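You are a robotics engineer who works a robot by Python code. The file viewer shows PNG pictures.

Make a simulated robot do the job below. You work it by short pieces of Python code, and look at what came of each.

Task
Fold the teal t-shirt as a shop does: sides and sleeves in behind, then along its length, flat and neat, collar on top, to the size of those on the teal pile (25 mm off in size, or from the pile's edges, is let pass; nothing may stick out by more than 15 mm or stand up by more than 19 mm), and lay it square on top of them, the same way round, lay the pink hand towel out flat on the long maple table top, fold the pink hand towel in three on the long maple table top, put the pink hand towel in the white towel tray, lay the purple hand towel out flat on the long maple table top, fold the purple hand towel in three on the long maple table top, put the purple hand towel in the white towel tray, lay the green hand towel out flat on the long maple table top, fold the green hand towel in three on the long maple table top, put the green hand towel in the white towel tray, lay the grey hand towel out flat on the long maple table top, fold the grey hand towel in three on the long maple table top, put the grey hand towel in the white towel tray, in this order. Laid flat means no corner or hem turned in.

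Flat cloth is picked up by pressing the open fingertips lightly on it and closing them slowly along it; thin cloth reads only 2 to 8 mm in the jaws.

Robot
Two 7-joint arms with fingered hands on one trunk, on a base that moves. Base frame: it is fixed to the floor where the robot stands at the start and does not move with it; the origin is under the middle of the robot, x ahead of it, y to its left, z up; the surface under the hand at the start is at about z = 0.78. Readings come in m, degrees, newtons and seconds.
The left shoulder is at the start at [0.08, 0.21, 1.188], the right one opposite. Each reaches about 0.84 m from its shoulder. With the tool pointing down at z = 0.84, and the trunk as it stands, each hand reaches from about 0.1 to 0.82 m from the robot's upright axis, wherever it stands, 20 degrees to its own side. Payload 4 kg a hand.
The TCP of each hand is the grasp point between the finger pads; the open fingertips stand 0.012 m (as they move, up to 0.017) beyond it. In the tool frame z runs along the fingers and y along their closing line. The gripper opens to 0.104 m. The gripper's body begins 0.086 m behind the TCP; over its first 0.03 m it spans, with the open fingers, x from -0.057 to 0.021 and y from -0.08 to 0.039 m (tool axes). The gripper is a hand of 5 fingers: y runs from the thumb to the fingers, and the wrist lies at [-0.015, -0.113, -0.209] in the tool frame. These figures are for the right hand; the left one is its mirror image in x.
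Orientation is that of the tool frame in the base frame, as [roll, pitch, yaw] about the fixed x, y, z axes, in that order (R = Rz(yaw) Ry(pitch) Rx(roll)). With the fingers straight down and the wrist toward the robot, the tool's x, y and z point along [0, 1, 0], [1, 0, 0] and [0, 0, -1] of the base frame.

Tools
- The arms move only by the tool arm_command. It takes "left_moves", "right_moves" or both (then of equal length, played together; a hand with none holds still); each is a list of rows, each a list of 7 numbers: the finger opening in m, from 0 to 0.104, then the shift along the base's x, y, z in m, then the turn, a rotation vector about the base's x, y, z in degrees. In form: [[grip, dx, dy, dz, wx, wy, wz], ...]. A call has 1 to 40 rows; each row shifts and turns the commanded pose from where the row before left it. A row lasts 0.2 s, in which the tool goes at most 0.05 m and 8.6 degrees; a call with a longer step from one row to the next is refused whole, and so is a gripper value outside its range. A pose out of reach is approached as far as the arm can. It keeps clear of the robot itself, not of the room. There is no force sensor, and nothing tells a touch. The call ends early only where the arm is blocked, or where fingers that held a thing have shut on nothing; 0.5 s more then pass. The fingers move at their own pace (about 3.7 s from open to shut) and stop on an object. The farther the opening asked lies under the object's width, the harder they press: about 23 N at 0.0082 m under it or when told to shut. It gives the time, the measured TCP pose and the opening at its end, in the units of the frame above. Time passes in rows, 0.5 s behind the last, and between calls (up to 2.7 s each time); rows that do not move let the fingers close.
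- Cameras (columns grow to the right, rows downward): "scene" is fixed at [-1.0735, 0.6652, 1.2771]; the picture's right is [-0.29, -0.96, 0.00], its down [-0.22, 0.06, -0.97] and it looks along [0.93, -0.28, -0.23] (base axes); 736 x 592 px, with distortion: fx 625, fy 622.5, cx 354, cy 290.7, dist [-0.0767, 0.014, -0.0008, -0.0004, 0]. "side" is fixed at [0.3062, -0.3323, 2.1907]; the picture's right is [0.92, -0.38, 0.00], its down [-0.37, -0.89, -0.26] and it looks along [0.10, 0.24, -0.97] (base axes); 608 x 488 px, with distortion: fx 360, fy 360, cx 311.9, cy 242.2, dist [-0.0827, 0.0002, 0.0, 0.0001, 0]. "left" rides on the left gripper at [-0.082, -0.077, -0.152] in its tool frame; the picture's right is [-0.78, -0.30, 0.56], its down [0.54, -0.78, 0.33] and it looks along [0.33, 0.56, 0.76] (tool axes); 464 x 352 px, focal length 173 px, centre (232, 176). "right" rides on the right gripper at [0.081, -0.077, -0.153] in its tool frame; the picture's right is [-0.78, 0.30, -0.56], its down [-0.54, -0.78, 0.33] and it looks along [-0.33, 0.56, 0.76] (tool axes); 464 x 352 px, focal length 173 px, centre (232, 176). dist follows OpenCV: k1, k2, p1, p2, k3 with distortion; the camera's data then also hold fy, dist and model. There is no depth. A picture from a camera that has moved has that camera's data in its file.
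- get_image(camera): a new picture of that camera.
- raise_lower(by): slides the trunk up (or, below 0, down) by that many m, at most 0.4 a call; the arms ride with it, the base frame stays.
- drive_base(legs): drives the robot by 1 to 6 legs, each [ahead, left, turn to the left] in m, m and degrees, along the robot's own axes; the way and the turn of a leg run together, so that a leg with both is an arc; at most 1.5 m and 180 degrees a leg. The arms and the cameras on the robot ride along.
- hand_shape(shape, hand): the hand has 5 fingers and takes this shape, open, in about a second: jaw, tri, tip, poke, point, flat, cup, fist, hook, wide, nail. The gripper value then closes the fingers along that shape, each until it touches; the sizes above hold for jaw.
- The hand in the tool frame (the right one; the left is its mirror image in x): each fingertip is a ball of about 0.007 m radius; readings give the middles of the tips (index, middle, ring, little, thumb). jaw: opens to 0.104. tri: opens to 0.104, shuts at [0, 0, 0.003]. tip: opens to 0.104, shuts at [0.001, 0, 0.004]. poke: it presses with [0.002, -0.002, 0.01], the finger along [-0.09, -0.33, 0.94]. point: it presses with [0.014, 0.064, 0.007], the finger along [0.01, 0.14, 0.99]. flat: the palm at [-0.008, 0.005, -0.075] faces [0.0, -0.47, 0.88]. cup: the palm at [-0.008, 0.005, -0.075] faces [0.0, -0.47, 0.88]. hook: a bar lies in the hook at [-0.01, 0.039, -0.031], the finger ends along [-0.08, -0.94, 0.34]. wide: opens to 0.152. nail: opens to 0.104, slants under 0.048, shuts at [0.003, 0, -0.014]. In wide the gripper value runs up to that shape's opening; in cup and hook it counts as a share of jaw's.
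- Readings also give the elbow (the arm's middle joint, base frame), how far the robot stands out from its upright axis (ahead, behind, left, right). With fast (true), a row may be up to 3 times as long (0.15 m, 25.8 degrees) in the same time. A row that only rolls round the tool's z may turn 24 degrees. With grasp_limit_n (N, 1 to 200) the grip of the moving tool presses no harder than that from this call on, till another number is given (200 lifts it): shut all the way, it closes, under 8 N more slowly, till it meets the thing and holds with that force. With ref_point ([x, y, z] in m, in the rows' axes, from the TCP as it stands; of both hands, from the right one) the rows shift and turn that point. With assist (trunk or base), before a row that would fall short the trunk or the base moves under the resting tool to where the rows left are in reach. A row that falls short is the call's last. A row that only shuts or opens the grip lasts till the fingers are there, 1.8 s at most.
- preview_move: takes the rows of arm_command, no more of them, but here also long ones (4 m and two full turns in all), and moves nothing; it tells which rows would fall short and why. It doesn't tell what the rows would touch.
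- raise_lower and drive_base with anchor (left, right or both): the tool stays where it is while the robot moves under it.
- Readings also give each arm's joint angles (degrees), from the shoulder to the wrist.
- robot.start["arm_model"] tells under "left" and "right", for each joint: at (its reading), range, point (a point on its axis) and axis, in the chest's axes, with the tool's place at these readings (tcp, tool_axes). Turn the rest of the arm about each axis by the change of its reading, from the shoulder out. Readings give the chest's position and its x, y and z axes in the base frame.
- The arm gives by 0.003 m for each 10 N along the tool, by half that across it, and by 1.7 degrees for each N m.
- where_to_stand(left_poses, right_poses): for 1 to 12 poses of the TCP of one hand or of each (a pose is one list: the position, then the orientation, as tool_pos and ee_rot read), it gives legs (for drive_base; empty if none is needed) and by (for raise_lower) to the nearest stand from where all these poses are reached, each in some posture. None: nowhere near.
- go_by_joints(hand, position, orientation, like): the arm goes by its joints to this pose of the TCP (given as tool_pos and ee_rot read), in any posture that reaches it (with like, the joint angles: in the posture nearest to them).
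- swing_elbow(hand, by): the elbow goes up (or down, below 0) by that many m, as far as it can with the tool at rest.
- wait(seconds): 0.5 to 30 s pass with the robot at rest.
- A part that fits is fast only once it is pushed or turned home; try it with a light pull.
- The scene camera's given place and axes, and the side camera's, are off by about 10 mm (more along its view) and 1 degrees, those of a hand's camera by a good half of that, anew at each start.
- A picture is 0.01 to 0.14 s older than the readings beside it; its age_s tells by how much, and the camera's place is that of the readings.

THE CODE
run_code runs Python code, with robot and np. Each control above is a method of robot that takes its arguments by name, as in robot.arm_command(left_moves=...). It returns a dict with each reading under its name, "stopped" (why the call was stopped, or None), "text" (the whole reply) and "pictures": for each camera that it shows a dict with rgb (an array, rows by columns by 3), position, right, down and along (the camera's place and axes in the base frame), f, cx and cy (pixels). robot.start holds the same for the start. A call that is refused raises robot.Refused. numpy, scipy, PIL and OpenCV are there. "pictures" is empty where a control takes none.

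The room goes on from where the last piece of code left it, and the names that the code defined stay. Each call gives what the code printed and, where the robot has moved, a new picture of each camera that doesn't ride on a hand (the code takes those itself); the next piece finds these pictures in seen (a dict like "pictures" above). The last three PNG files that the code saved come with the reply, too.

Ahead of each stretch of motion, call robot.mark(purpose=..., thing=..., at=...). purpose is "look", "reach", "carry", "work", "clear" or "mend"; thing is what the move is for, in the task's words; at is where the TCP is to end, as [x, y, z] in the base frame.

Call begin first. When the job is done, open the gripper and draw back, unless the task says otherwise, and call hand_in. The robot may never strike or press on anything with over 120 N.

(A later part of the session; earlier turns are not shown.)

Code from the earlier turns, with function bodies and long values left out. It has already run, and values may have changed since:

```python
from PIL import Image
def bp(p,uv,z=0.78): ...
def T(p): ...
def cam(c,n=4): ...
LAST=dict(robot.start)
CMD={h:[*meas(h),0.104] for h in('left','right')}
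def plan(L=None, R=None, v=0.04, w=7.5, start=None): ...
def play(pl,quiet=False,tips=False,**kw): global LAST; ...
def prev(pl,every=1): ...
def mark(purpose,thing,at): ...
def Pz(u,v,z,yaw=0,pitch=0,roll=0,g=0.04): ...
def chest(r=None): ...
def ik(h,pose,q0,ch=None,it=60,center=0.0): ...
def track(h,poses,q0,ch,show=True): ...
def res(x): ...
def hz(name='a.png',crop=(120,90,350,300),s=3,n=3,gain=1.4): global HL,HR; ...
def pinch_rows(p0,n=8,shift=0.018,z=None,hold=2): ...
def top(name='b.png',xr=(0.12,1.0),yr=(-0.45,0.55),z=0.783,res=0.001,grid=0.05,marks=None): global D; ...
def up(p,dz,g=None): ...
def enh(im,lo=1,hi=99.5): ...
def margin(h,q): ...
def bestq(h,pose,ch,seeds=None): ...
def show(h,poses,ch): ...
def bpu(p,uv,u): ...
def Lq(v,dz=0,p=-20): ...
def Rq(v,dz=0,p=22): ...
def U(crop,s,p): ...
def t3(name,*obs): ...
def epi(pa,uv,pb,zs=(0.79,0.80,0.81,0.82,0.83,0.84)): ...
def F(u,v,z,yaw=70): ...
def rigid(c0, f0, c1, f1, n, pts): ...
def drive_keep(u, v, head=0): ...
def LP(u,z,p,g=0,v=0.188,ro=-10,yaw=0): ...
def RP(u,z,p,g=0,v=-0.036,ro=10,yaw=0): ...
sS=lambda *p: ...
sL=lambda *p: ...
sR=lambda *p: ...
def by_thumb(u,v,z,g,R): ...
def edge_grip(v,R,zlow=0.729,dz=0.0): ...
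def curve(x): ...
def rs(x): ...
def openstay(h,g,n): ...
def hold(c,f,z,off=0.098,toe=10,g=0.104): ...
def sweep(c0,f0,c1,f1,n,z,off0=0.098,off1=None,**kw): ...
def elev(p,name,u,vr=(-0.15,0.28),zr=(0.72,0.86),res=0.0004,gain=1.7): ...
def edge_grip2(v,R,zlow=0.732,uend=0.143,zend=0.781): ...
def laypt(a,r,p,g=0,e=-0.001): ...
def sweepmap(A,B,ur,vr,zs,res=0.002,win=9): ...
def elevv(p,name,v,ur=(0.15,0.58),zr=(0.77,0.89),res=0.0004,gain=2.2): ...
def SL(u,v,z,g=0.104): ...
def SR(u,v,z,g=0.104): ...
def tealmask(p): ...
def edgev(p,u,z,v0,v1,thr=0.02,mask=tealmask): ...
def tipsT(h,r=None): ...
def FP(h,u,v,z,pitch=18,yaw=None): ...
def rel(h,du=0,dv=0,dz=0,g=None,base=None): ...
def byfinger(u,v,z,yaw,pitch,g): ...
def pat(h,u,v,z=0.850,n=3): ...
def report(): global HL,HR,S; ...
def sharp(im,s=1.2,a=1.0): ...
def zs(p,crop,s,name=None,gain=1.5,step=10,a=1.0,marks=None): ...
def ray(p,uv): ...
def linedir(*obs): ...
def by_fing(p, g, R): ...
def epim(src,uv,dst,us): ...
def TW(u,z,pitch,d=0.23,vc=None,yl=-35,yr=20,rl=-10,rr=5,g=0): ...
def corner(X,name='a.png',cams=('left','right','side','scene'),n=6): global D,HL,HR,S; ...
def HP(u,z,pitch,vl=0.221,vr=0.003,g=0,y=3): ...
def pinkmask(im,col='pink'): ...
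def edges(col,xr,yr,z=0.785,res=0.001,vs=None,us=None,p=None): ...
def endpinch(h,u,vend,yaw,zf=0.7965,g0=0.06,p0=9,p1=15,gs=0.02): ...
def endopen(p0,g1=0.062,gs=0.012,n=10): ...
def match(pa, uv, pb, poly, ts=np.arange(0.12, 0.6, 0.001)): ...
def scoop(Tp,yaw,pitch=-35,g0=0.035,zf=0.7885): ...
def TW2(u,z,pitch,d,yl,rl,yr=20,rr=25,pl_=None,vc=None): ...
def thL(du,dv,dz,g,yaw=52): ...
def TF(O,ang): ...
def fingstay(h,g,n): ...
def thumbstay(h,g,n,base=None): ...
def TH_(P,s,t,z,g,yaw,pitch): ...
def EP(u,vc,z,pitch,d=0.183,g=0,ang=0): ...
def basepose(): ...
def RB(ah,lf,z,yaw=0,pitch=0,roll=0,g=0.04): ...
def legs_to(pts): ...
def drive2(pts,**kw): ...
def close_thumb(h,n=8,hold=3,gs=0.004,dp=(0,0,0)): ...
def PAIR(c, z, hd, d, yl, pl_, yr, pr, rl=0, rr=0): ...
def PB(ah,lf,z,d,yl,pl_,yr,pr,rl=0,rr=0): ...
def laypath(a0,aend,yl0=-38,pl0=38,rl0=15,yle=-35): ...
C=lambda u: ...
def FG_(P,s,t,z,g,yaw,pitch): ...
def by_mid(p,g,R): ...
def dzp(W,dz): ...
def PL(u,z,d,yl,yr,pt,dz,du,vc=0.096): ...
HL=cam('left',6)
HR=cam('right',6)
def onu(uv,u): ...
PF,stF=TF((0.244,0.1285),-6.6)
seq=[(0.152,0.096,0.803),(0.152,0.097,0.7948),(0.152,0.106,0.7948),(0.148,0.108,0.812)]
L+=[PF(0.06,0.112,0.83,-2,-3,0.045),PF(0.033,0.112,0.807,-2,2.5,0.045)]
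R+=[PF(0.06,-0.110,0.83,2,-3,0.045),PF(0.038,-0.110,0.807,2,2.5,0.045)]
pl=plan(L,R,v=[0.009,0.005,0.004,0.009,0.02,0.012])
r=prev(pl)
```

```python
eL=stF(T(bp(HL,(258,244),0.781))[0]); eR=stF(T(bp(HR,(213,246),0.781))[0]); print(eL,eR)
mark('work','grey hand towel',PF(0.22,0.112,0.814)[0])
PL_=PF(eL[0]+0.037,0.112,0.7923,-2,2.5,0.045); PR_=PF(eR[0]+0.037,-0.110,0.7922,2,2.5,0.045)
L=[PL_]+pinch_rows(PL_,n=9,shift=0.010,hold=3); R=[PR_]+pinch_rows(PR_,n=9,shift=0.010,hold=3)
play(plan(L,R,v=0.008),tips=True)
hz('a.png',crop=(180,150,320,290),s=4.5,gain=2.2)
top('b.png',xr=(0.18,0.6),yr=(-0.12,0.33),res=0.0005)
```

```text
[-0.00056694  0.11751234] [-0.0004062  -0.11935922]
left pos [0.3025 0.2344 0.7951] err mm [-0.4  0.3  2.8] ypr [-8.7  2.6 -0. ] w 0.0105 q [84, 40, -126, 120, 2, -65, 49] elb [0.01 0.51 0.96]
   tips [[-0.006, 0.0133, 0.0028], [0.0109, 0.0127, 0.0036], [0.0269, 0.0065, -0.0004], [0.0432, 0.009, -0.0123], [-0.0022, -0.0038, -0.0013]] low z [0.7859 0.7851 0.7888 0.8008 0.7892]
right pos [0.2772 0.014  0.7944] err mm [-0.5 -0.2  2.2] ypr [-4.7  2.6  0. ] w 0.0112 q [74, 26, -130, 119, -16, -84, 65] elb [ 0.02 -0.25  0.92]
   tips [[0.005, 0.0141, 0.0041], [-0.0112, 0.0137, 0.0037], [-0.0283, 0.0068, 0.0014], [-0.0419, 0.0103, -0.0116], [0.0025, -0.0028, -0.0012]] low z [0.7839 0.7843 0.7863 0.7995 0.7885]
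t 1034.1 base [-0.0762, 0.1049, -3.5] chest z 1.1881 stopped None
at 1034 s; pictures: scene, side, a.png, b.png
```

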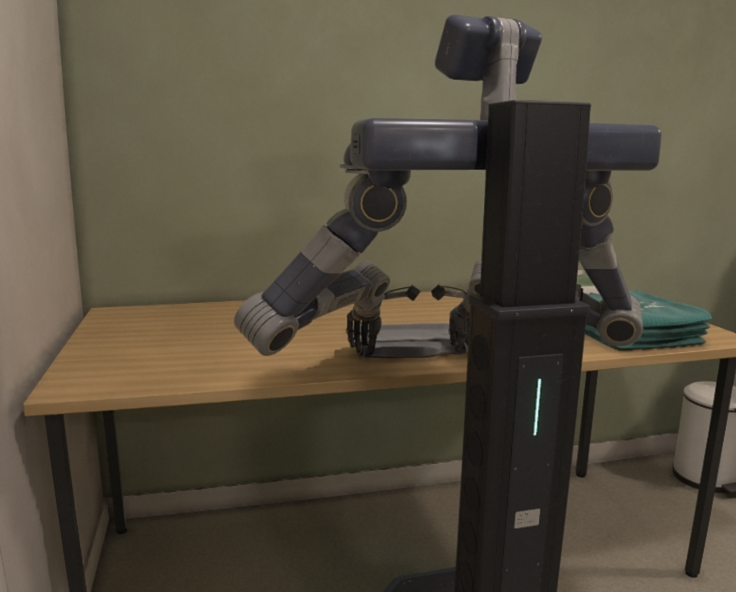

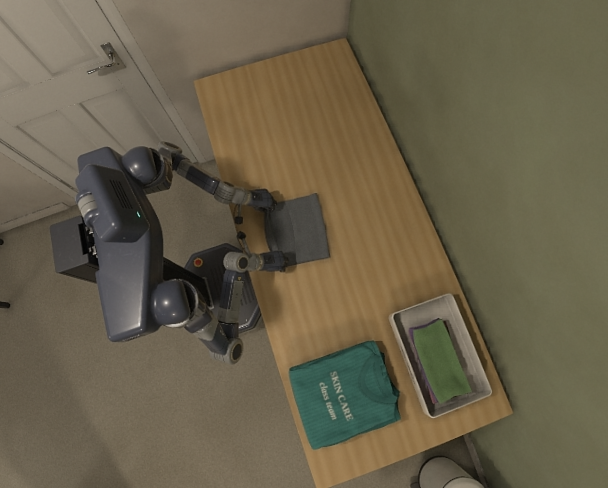

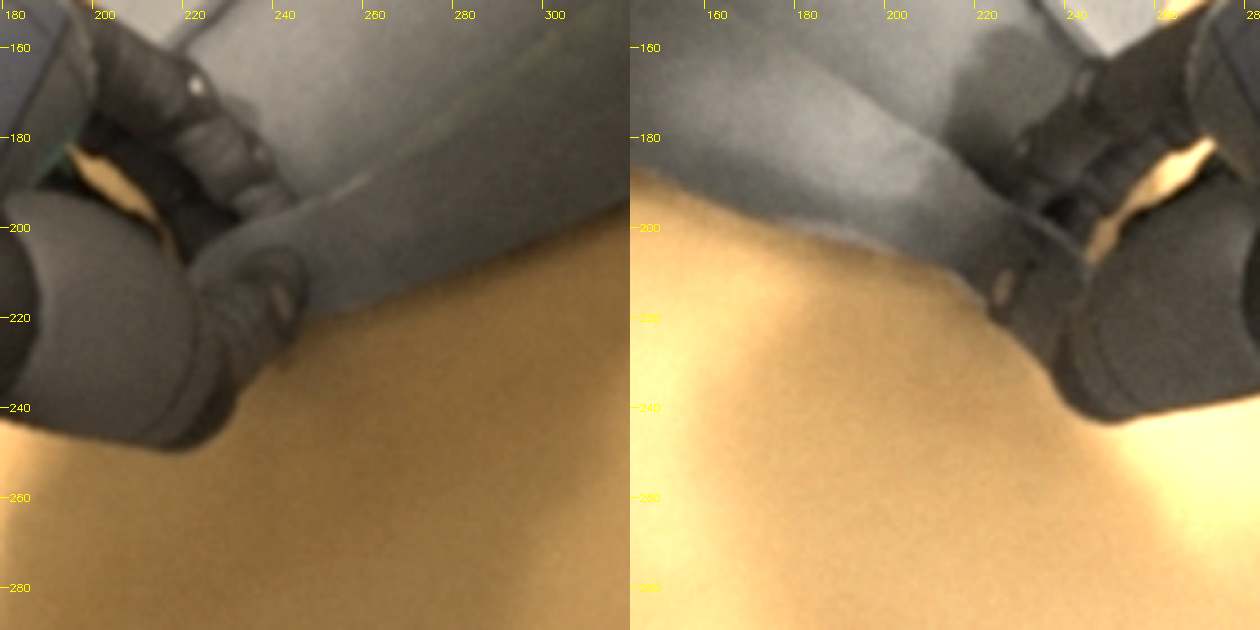

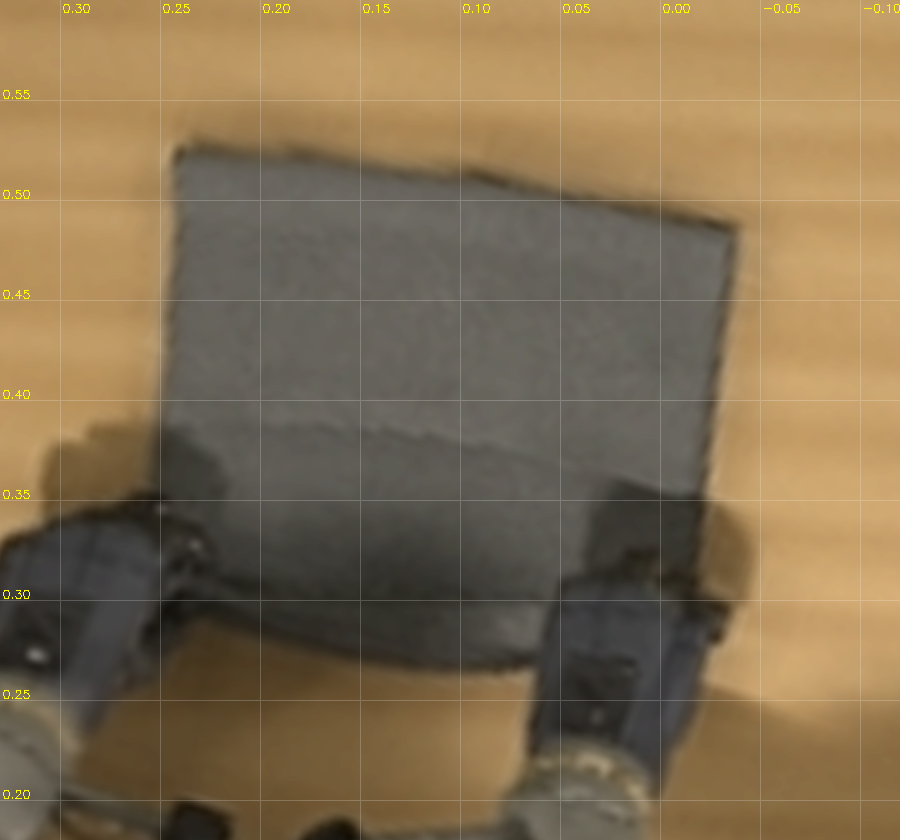

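```python
PG,stG=TF((0.509,0.1035),-7.0)
print(stG(CMD['left'][0]),stG(CMD['right'][0]))
mark('work','grey hand towel',PG(-0.055,0.111,0.814)[0])
L=[];R=[]
for s,z,pt in[(-0.214,0.82,0),(-0.198,0.848,-5),(-0.168,0.863,-11),(-0.134,0.866,-17),(-0.098,0.858,-23),(-0.068,0.838,-28),(-0.054,0.814,-30)]:
    L.append(PG(s,0.108,z,-2,pt)); R.append(PG(s,-0.1135,z,2,pt))
pl=plan(L,R,v=[0.009]+[0.012]*6); r=prev(pl)
w,qs=track('right',pl['right'],LAST['right_joint angles'],chest(),show=False)
print([ik('right',p,q,chest(),it=1)[2][3].round(2).tolist() for p,q in list(zip(pl['right'],qs))[::3]])
if 'every row' in r['text']:
    play(pl,tips=True)
    hz('a.png',crop=(170,110,380,320),s=3.6,gain=2.0)
    top('b.png',xr=(0.25,0.6),yr=(-0.12,0.33),res=0.0005)
    S=cam('scene',6); Image.fromarray(zs(S,(335,295,485,380),8,gain=1.8)).save('c.png')
```

```text
[-0.22042509  0.10449068] [-0.21871939 -0.11680481]
24 rows, every 1 : every row is in reach
left fingertips at the last pose, as now bent (base frame): [[0.489, 0.18, 0.805], [0.492, 0.196, 0.805], [0.493, 0.213, 0.811], [0.504, 0.227, 0.821], [0.478, 0.186, 0.818]]
right fingertips at the last pose, as now bent (base frame): [[0.451, -0.027, 0.804], [0.448, -0.044, 0.804], [0.441, -0.06, 0.81], [0.448, -0.076, 0.82], [0.438, -0.028, 0.817]]
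[[0.06, -0.27, 0.93], [0.07, -0.26, 0.93], [0.08, -0.22, 0.92], [0.15, -0.25, 0.97], [0.22, -0.29, 1.08], [0.24, -0.28, 1.11], [0.25, -0.27, 1.11], [0.25, -0.25, 1.1]]
left pos [0.468  0.2175 0.8155] err mm [-0.6  0.2  1.5] ypr [ -9.  -29.8   0.1] w 0.0042 q [20, 59, -67, 61, 49, -86, 25] elb [0.23 0.41 1.03]
   tips [[-0.0029, 0.0119, 0.0049], [0.0119, 0.0101, 0.0038], [0.0268, 0.0029, -0.0006], [0.0434, 0.0054, -0.0122], [-0.001, -0.0047, 0.0014]] low z [0.7983 0.8002 0.8076 0.8165 0.8096]
right pos [ 0.4407 -0.0032  0.8142] err mm [-0.9 -0.6  0.2] ypr [ -5.  -29.9  -0. ] w 0.0038 q [23, 58, -72, 69, 49, -88, 46] elb [ 0.23 -0.23  1.03]
   tips [[0.0069, 0.0134, 0.0043], [-0.0126, 0.0105, 0.0047], [-0.0277, 0.0023, 0.0011], [-0.0432, 0.0059, -0.0117], [0.005, -0.004, 0.0008]] low z [0.7968 0.7979 0.8051 0.8144 0.8085]
t 1040.2 base [-0.0761, 0.1049, -3.5] chest z 1.1888 stopped None
at 1040 s; pictures: scene, side, a.png, b.png, c.png
```

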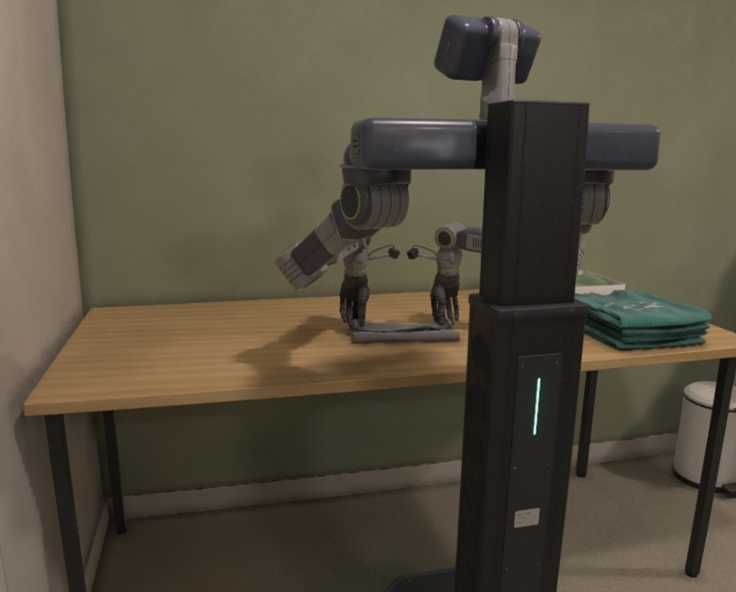

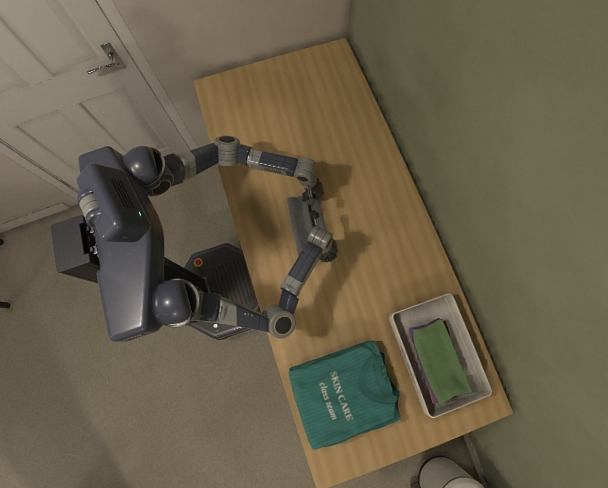

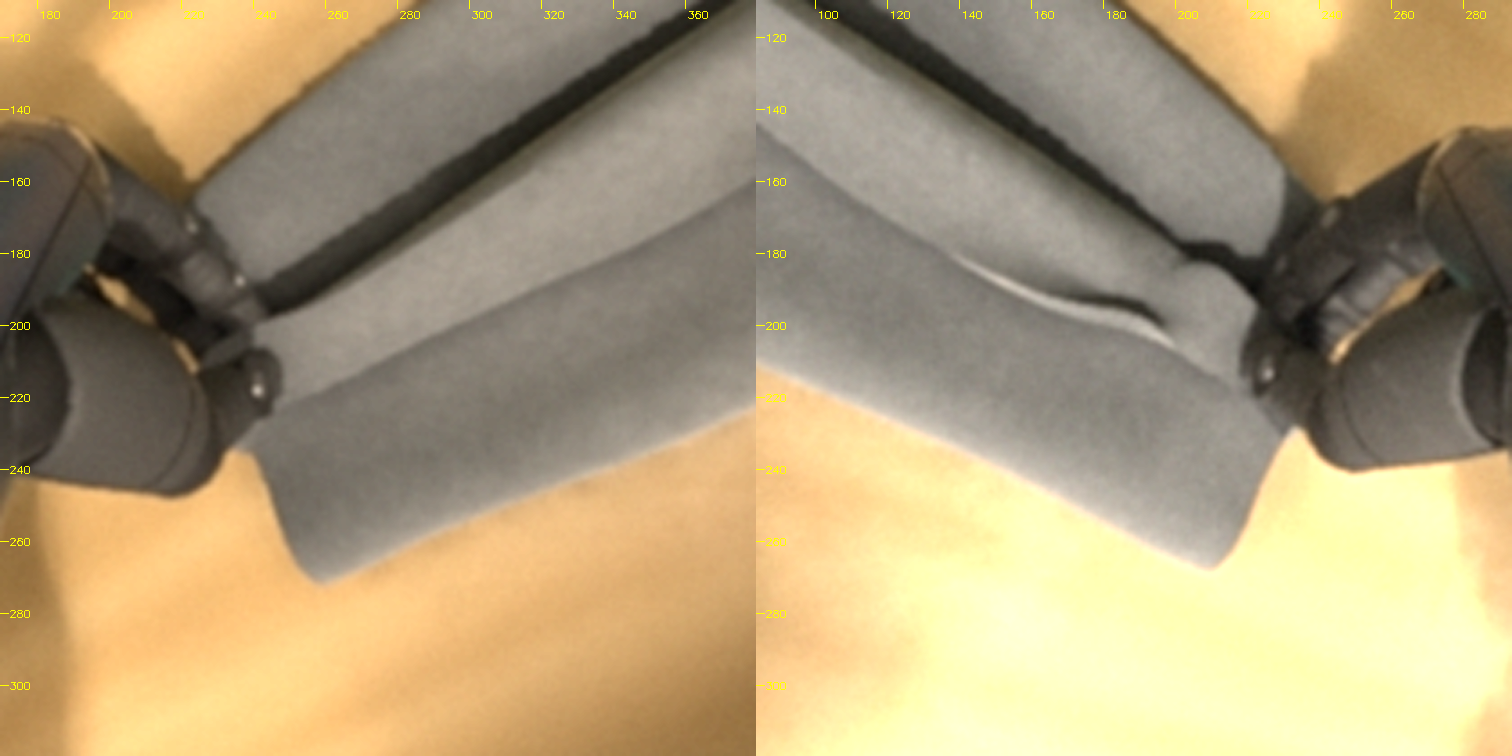

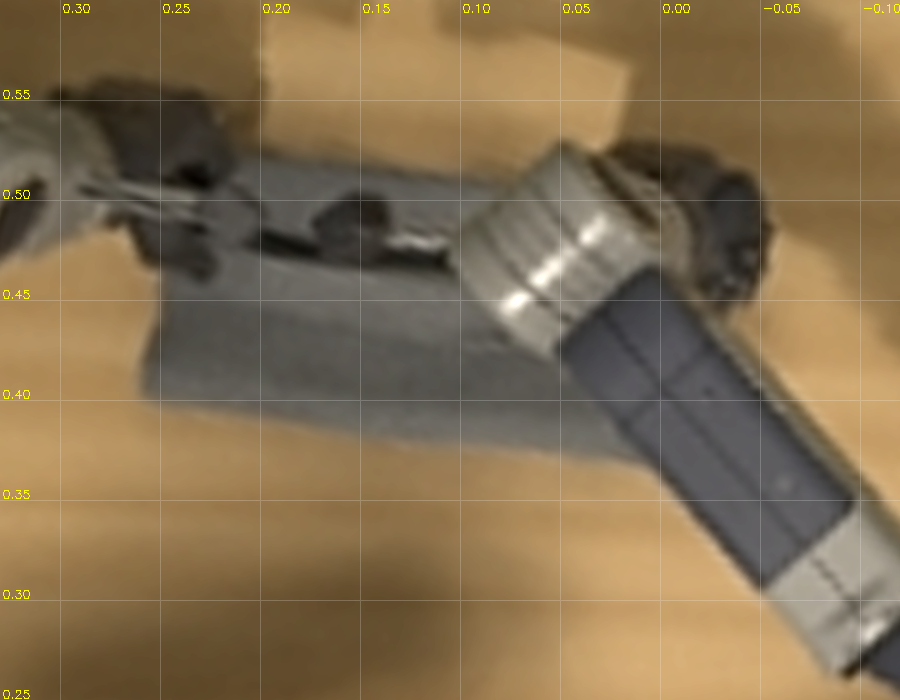

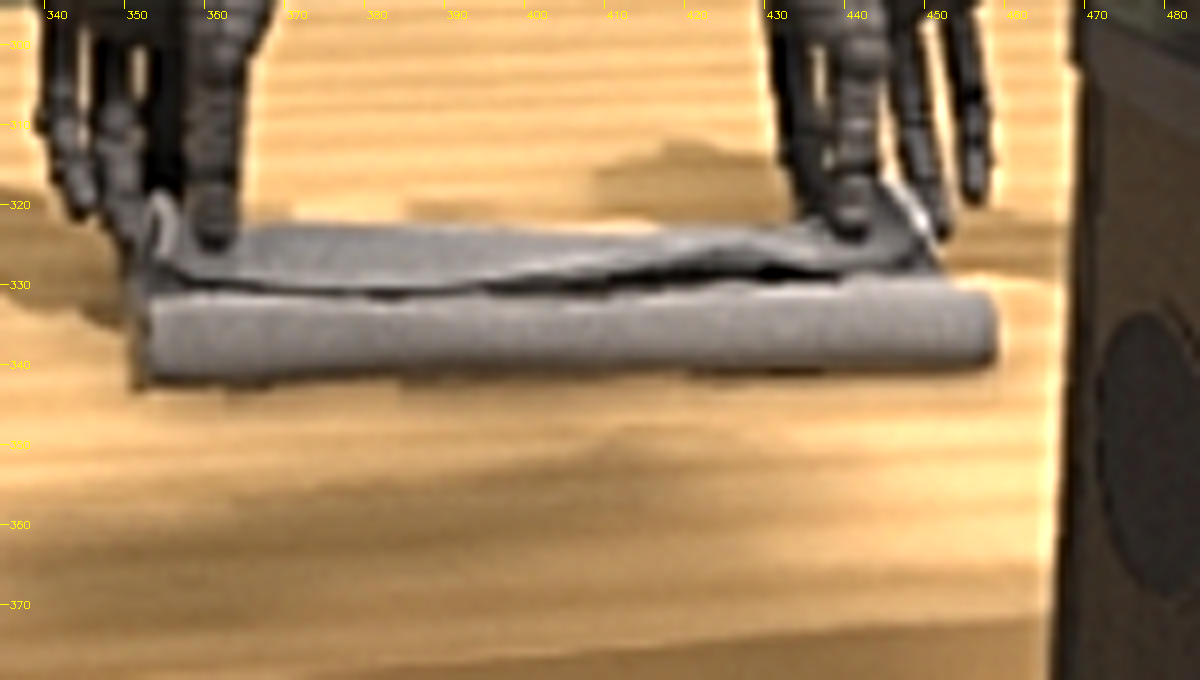

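```python
L=[PG(-0.058,0.108,0.814,-2,-30)];R=[PG(-0.058,-0.1135,0.814,2,-30)]
L+=[(L[0][0]-L[0][1][:,1]*0.012,L[0][1],0.03)];R+=[(R[0][0]-R[0][1][:,1]*0.012,R[0][1],0.03)]
L+=[TH_(PG,-0.10,0.107,0.837,0.055,-2,-12),TH_(PG,-0.108,0.105,0.824,0.06,-2,12)]
R+=[TH_(PG,-0.10,-0.110,0.837,0.055,2,-12),TH_(PG,-0.108,-0.107,0.824,0.06,2,12)]
pl=plan(L,R,v=[0.006,0.003,0.008,0.01]); r=prev(pl)
if 'every row' in r['text']:
    play(pl,tips=True)
    hz('a.png',crop=(170,110,380,320),s=3.6,gain=2.0)
    top('b.png',xr=(0.25,0.6),yr=(-0.12,0.33),res=0.0005)
    S=cam('scene',6); Image.fromarray(zs(S,(335,295,485,380),8,gain=1.8)).save('c.png')
```

```text
12 rows, every 1 : every row is in reach
left fingertips at the last pose, as now bent (base frame): [[0.474, 0.181, 0.833], [0.475, 0.196, 0.834], [0.471, 0.213, 0.836], [0.474, 0.228, 0.849], [0.457, 0.187, 0.834]]
right fingertips at the last pose, as now bent (base frame): [[0.438, -0.015, 0.833], [0.432, -0.033, 0.833], [0.422, -0.048, 0.835], [0.42, -0.063, 0.848], [0.42, -0.014, 0.834]]
left pos [0.4491 0.2161 0.8363] err mm [-0.7  0.8  1.7] ypr [-9.1 11.9  0.2] w 0.0592 q [53, 35, -87, 102, 8, -61, 37] elb [0.09 0.46 0.94]
   tips [[-0.0058, 0.0368, 0.0037], [0.0109, 0.0375, 0.0047], [0.0283, 0.0372, 0.0], [0.0427, 0.0403, -0.012], [0.0001, -0.039, 0.0033]] low z [0.8332 0.8325 0.8371 0.8495 0.818 ]
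right pos [0.4238 0.0067 0.8346] err mm [-0.4 -0.7 -0. ] ypr [-4.9 11.8 -0.2] w 0.0595 q [41, 44, -97, 104, -2, -78, 72] elb [ 0.15 -0.27  0.98]
   tips [[0.006, 0.037, 0.0043], [-0.0109, 0.0371, 0.0037], [-0.0282, 0.0378, -0.0002], [-0.0431, 0.0403, -0.0119], [-0.0002, -0.0373, 0.0025]] low z [0.8309 0.8316 0.8356 0.8476 0.8175]
t 1043.3 base [-0.0762, 0.1049, -3.5] chest z 1.1885 stopped None
at 1043 s; pictures: scene, side, a.png, b.png, c.png
```

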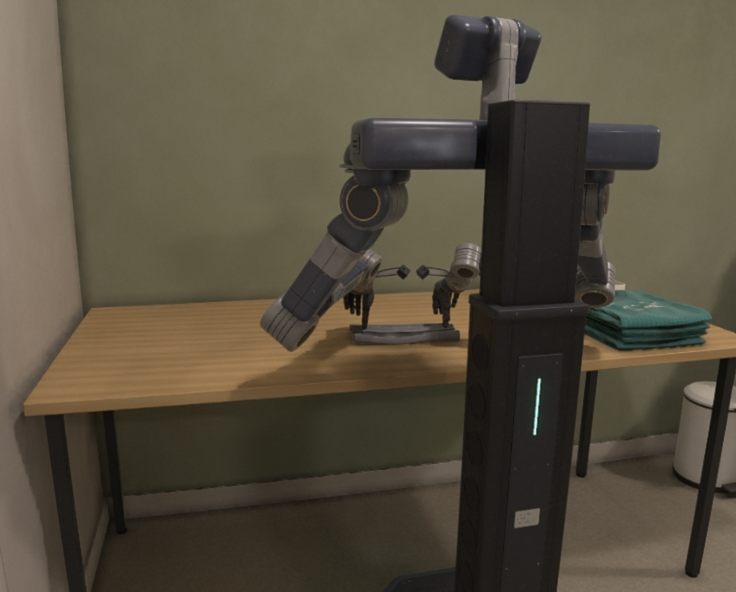

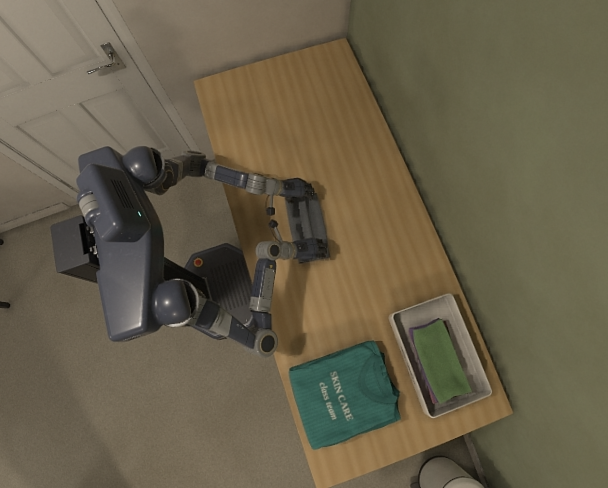

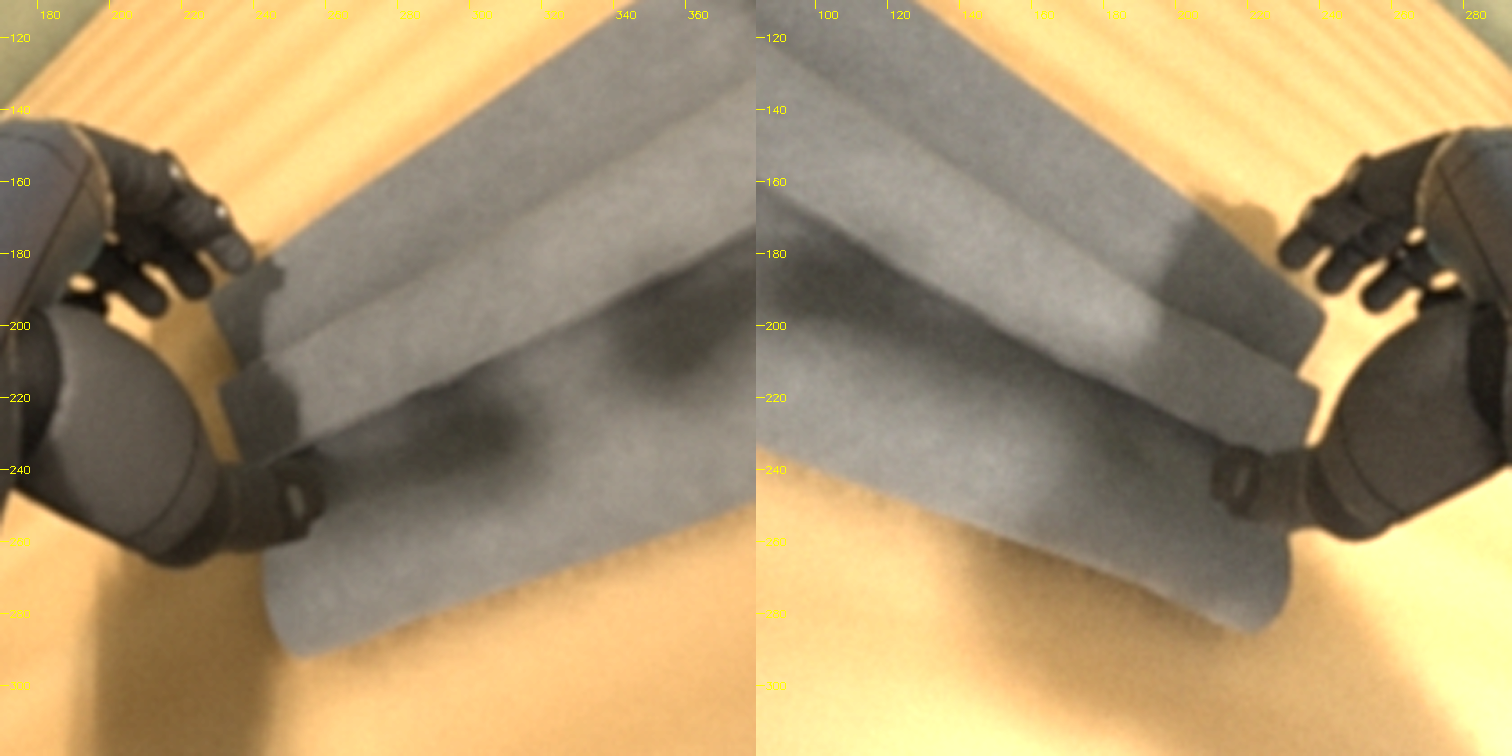

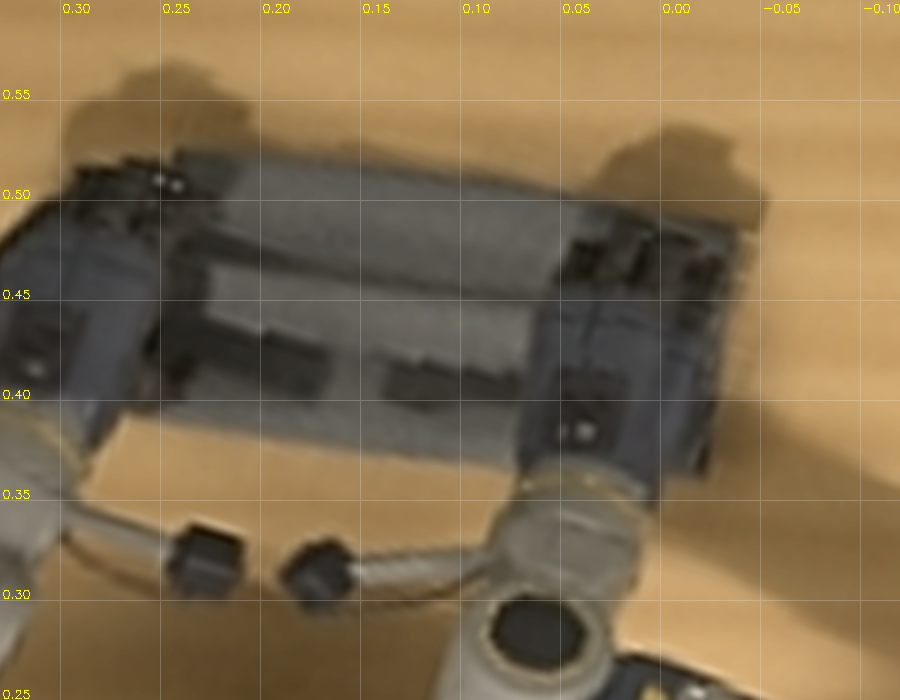

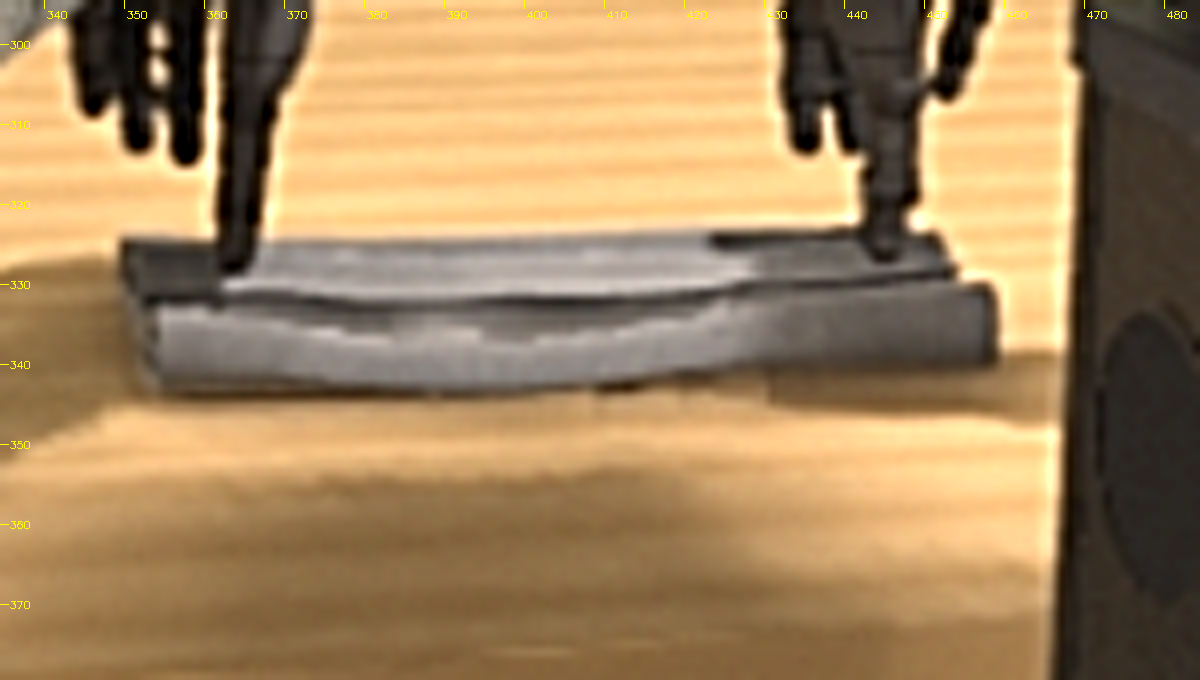

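```python
eL=stG(T(bp(HL,(258,232),0.80))[0]);eR=stG(T(bp(HR,(210,233),0.80))[0]); print(eL,eR)
print('margin fold',stG(T(bp(HL,(250,206),0.80))[0]),stG(T(bp(HR,(218,207),0.80))[0]))
seq=[(-0.017,0.8075),(0.0,0.8035),(0.02,0.804),(0.04,0.809),(0.065,0.815),(0.085,0.822)]
L=[TH_(PG,eL[0]+ds,0.106,z,0.06,-2,14) for ds,z in seq]
R=[TH_(PG,eR[0]+ds,-0.108,z+0.0005,0.06,2,14) for ds,z in seq]
pl=plan(L,R,v=[0.007,0.006,0.006,0.007,0.008,0.008]); r=prev(pl)
if 'every row' in r['text']:
    play(pl)
    hz('a.png',crop=(170,130,390,350),s=3.6,gain=2.0)
    top('b.png',xr=(0.25,0.62),yr=(-0.12,0.33),res=0.0005)
    S=cam('scene',6); Image.fromarray(zs(S,(335,295,485,380),8,gain=1.8)).save('c.png')
```

```text
[-0.08756574  0.10678859] [-0.0936816  -0.10803657]
margin fold [-0.05172547  0.10601757] [-0.05704399 -0.10747502]
20 rows, every 1 : every row is in reach
left fingertips at the last pose, as now bent (base frame): [[0.6, 0.155, 0.84], [0.604, 0.171, 0.84], [0.607, 0.188, 0.844], [0.61, 0.203, 0.856], [0.53, 0.177, 0.823]]
right fingertips at the last pose, as now bent (base frame): [[0.557, -0.038, 0.84], [0.555, -0.055, 0.84], [0.552, -0.072, 0.844], [0.549, -0.087, 0.856], [0.485, -0.034, 0.823]]
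left pos [0.5542 0.2043 0.8356] err mm [0.1 0.8 1.7] ypr [-9.1 14.   0. ] w 0.0602 q [33, 47, -74, 79, 15, -50, 39] elb [0.17 0.44 0.98]
right pos [ 0.522  -0.0061  0.8353] err mm [-0.2 -0.3  0.9] ypr [-5.  13.9 -0.1] w 0.0598 q [32, 52, -87, 86, 5, -65, 69] elb [ 0.19 -0.25  1.  ]
t 1047.7 base [-0.0762, 0.1049, -3.5] chest z 1.1886 stopped None
at 1048 s; pictures: scene, side, a.png, b.png, c.png
```

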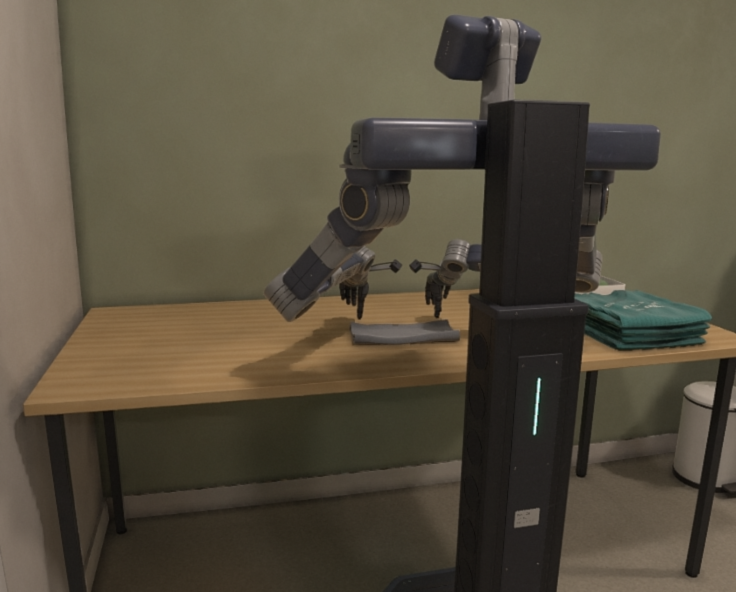

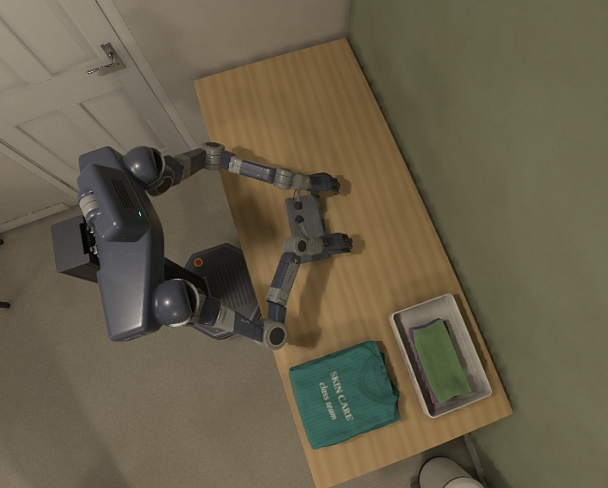

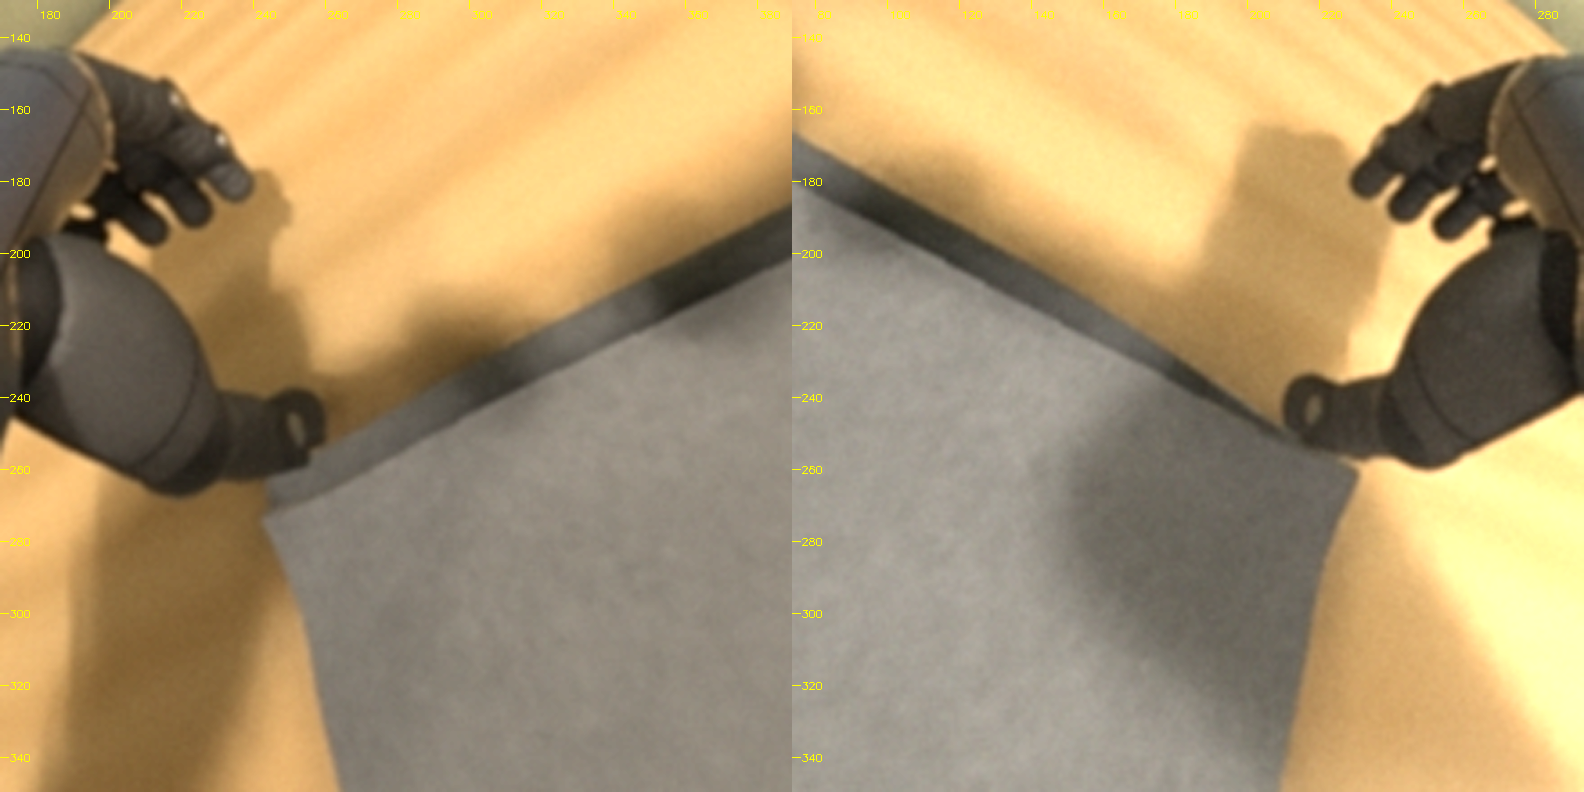

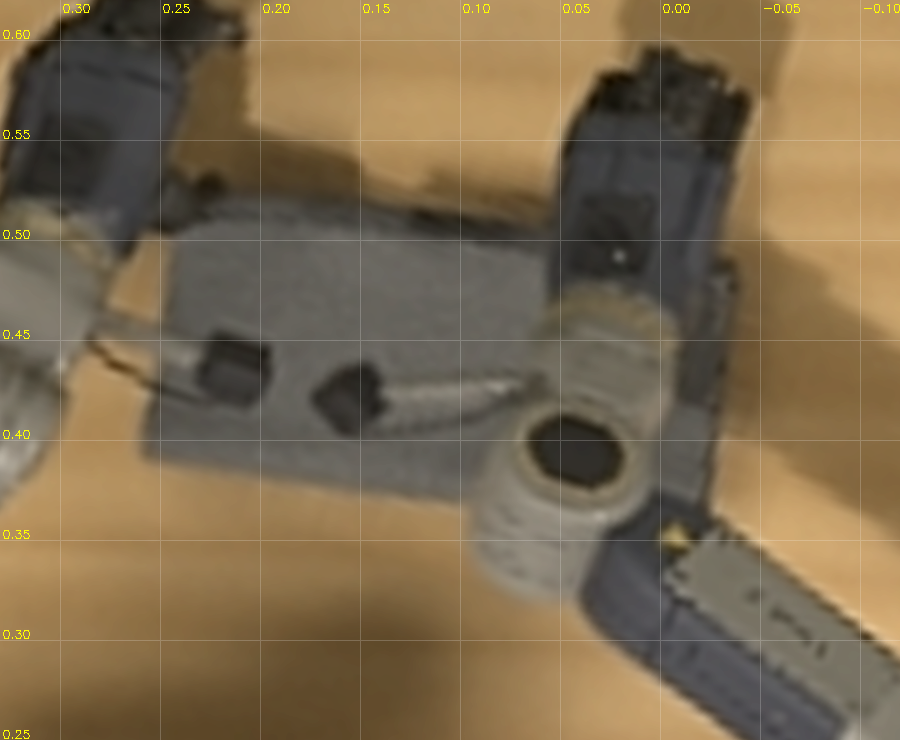

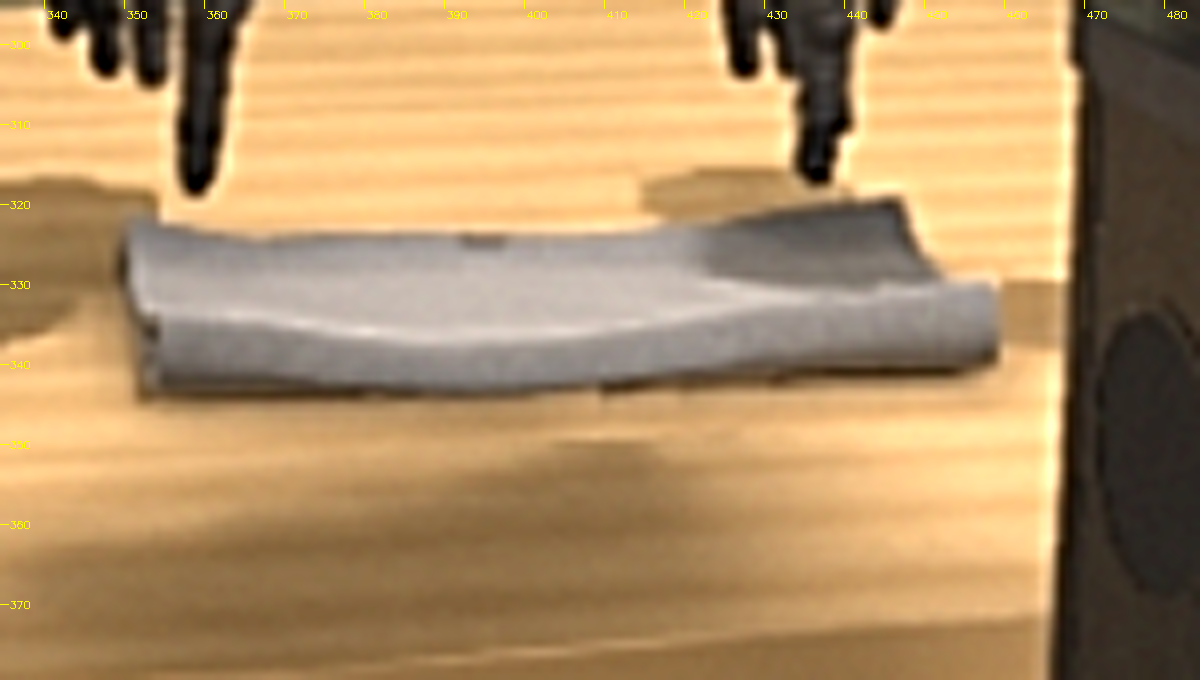

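```python
preL,rowsL=endpinch('left',0.448,0.251,-96); preR,rowsR=endpinch('right',0.430,-0.031,83)
mark('reach','grey hand towel',preL[-1][0])
L=[Pz(0.51,0.235,0.872,yaw=-46,pitch=12,g=0.06),preL[0],preL[1]]
R=[Pz(0.485,-0.022,0.872,yaw=36,pitch=12,g=0.06),preR[0],preR[1]]
pl=plan(L,R,v=[0.03,0.03,0.012],w=8); r=prev(pl)
w,qs=track('right',pl['right'],LAST['right_joint angles'],chest(),show=False)
print([ik('right',p,q,chest(),it=1)[2][3].round(2).tolist() for p,q in list(zip(pl['right'],qs))[::3]])
if 'every row' in r['text']:
    play(pl,tips=True)
    hz('a.png',crop=(170,130,350,310),s=4.2,gain=2.0)
    top('b.png',xr=(0.25,0.62),yr=(-0.12,0.33),res=0.0005)
    print(tipsT('left')[4],tipsT('right')[4])
```

```text
16 rows, every 1 : every row is in reach
left fingertips at the last pose, as now bent (base frame): [[0.452, 0.159, 0.81], [0.469, 0.156, 0.81], [0.486, 0.154, 0.814], [0.501, 0.15, 0.827], [0.471, 0.231, 0.799]]
right fingertips at the last pose, as now bent (base frame): [[0.425, 0.008, 0.81], [0.442, 0.004, 0.81], [0.458, 0.002, 0.814], [0.473, -0.001, 0.826], [0.417, -0.066, 0.799]]
[[0.18, -0.27, 1.0], [0.16, -0.31, 1.02], [0.15, -0.33, 1.04], [0.15, -0.32, 1.02], [0.16, -0.3, 1.01], [0.16, -0.29, 0.99]]
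left pos [0.4509 0.2238 0.8086] err mm [-1.   0.8  1.9] ypr [-96.    8.9   0. ] w 0.0602 q [35, 60, -78, 54, 106, -75, -88] elb [0.2  0.47 1.03]
   tips [[-0.0058, 0.0368, 0.0037], [0.0109, 0.0375, 0.0047], [0.0283, 0.0372, 0.0], [0.0427, 0.0403, -0.012], [0.0001, -0.039, 0.0033]] low z [0.8036 0.8028 0.8074 0.8197 0.7923]
right pos [ 0.4246 -0.0035  0.8077] err mm [-0.9 -0.6  1. ] ypr [82.8  9.   0. ] w 0.0598 q [45, 64, -97, 72, 112, -53, -71] elb [ 0.18 -0.32  1.06]
   tips [[0.006, 0.037, 0.0043], [-0.0109, 0.0371, 0.0037], [-0.0282, 0.0378, -0.0002], [-0.0431, 0.0403, -0.0119], [0.0005, -0.0381, 0.0032]] low z [0.8022 0.8028 0.8068 0.8188 0.7916]
t 1051.4 base [-0.0762, 0.1049, -3.5] chest z 1.1881 stopped None
[0.45492865 0.26161647 0.79930603] [ 0.41943123 -0.0402769   0.79857924]
at 1051 s; pictures: scene, side, a.png, b.png
```

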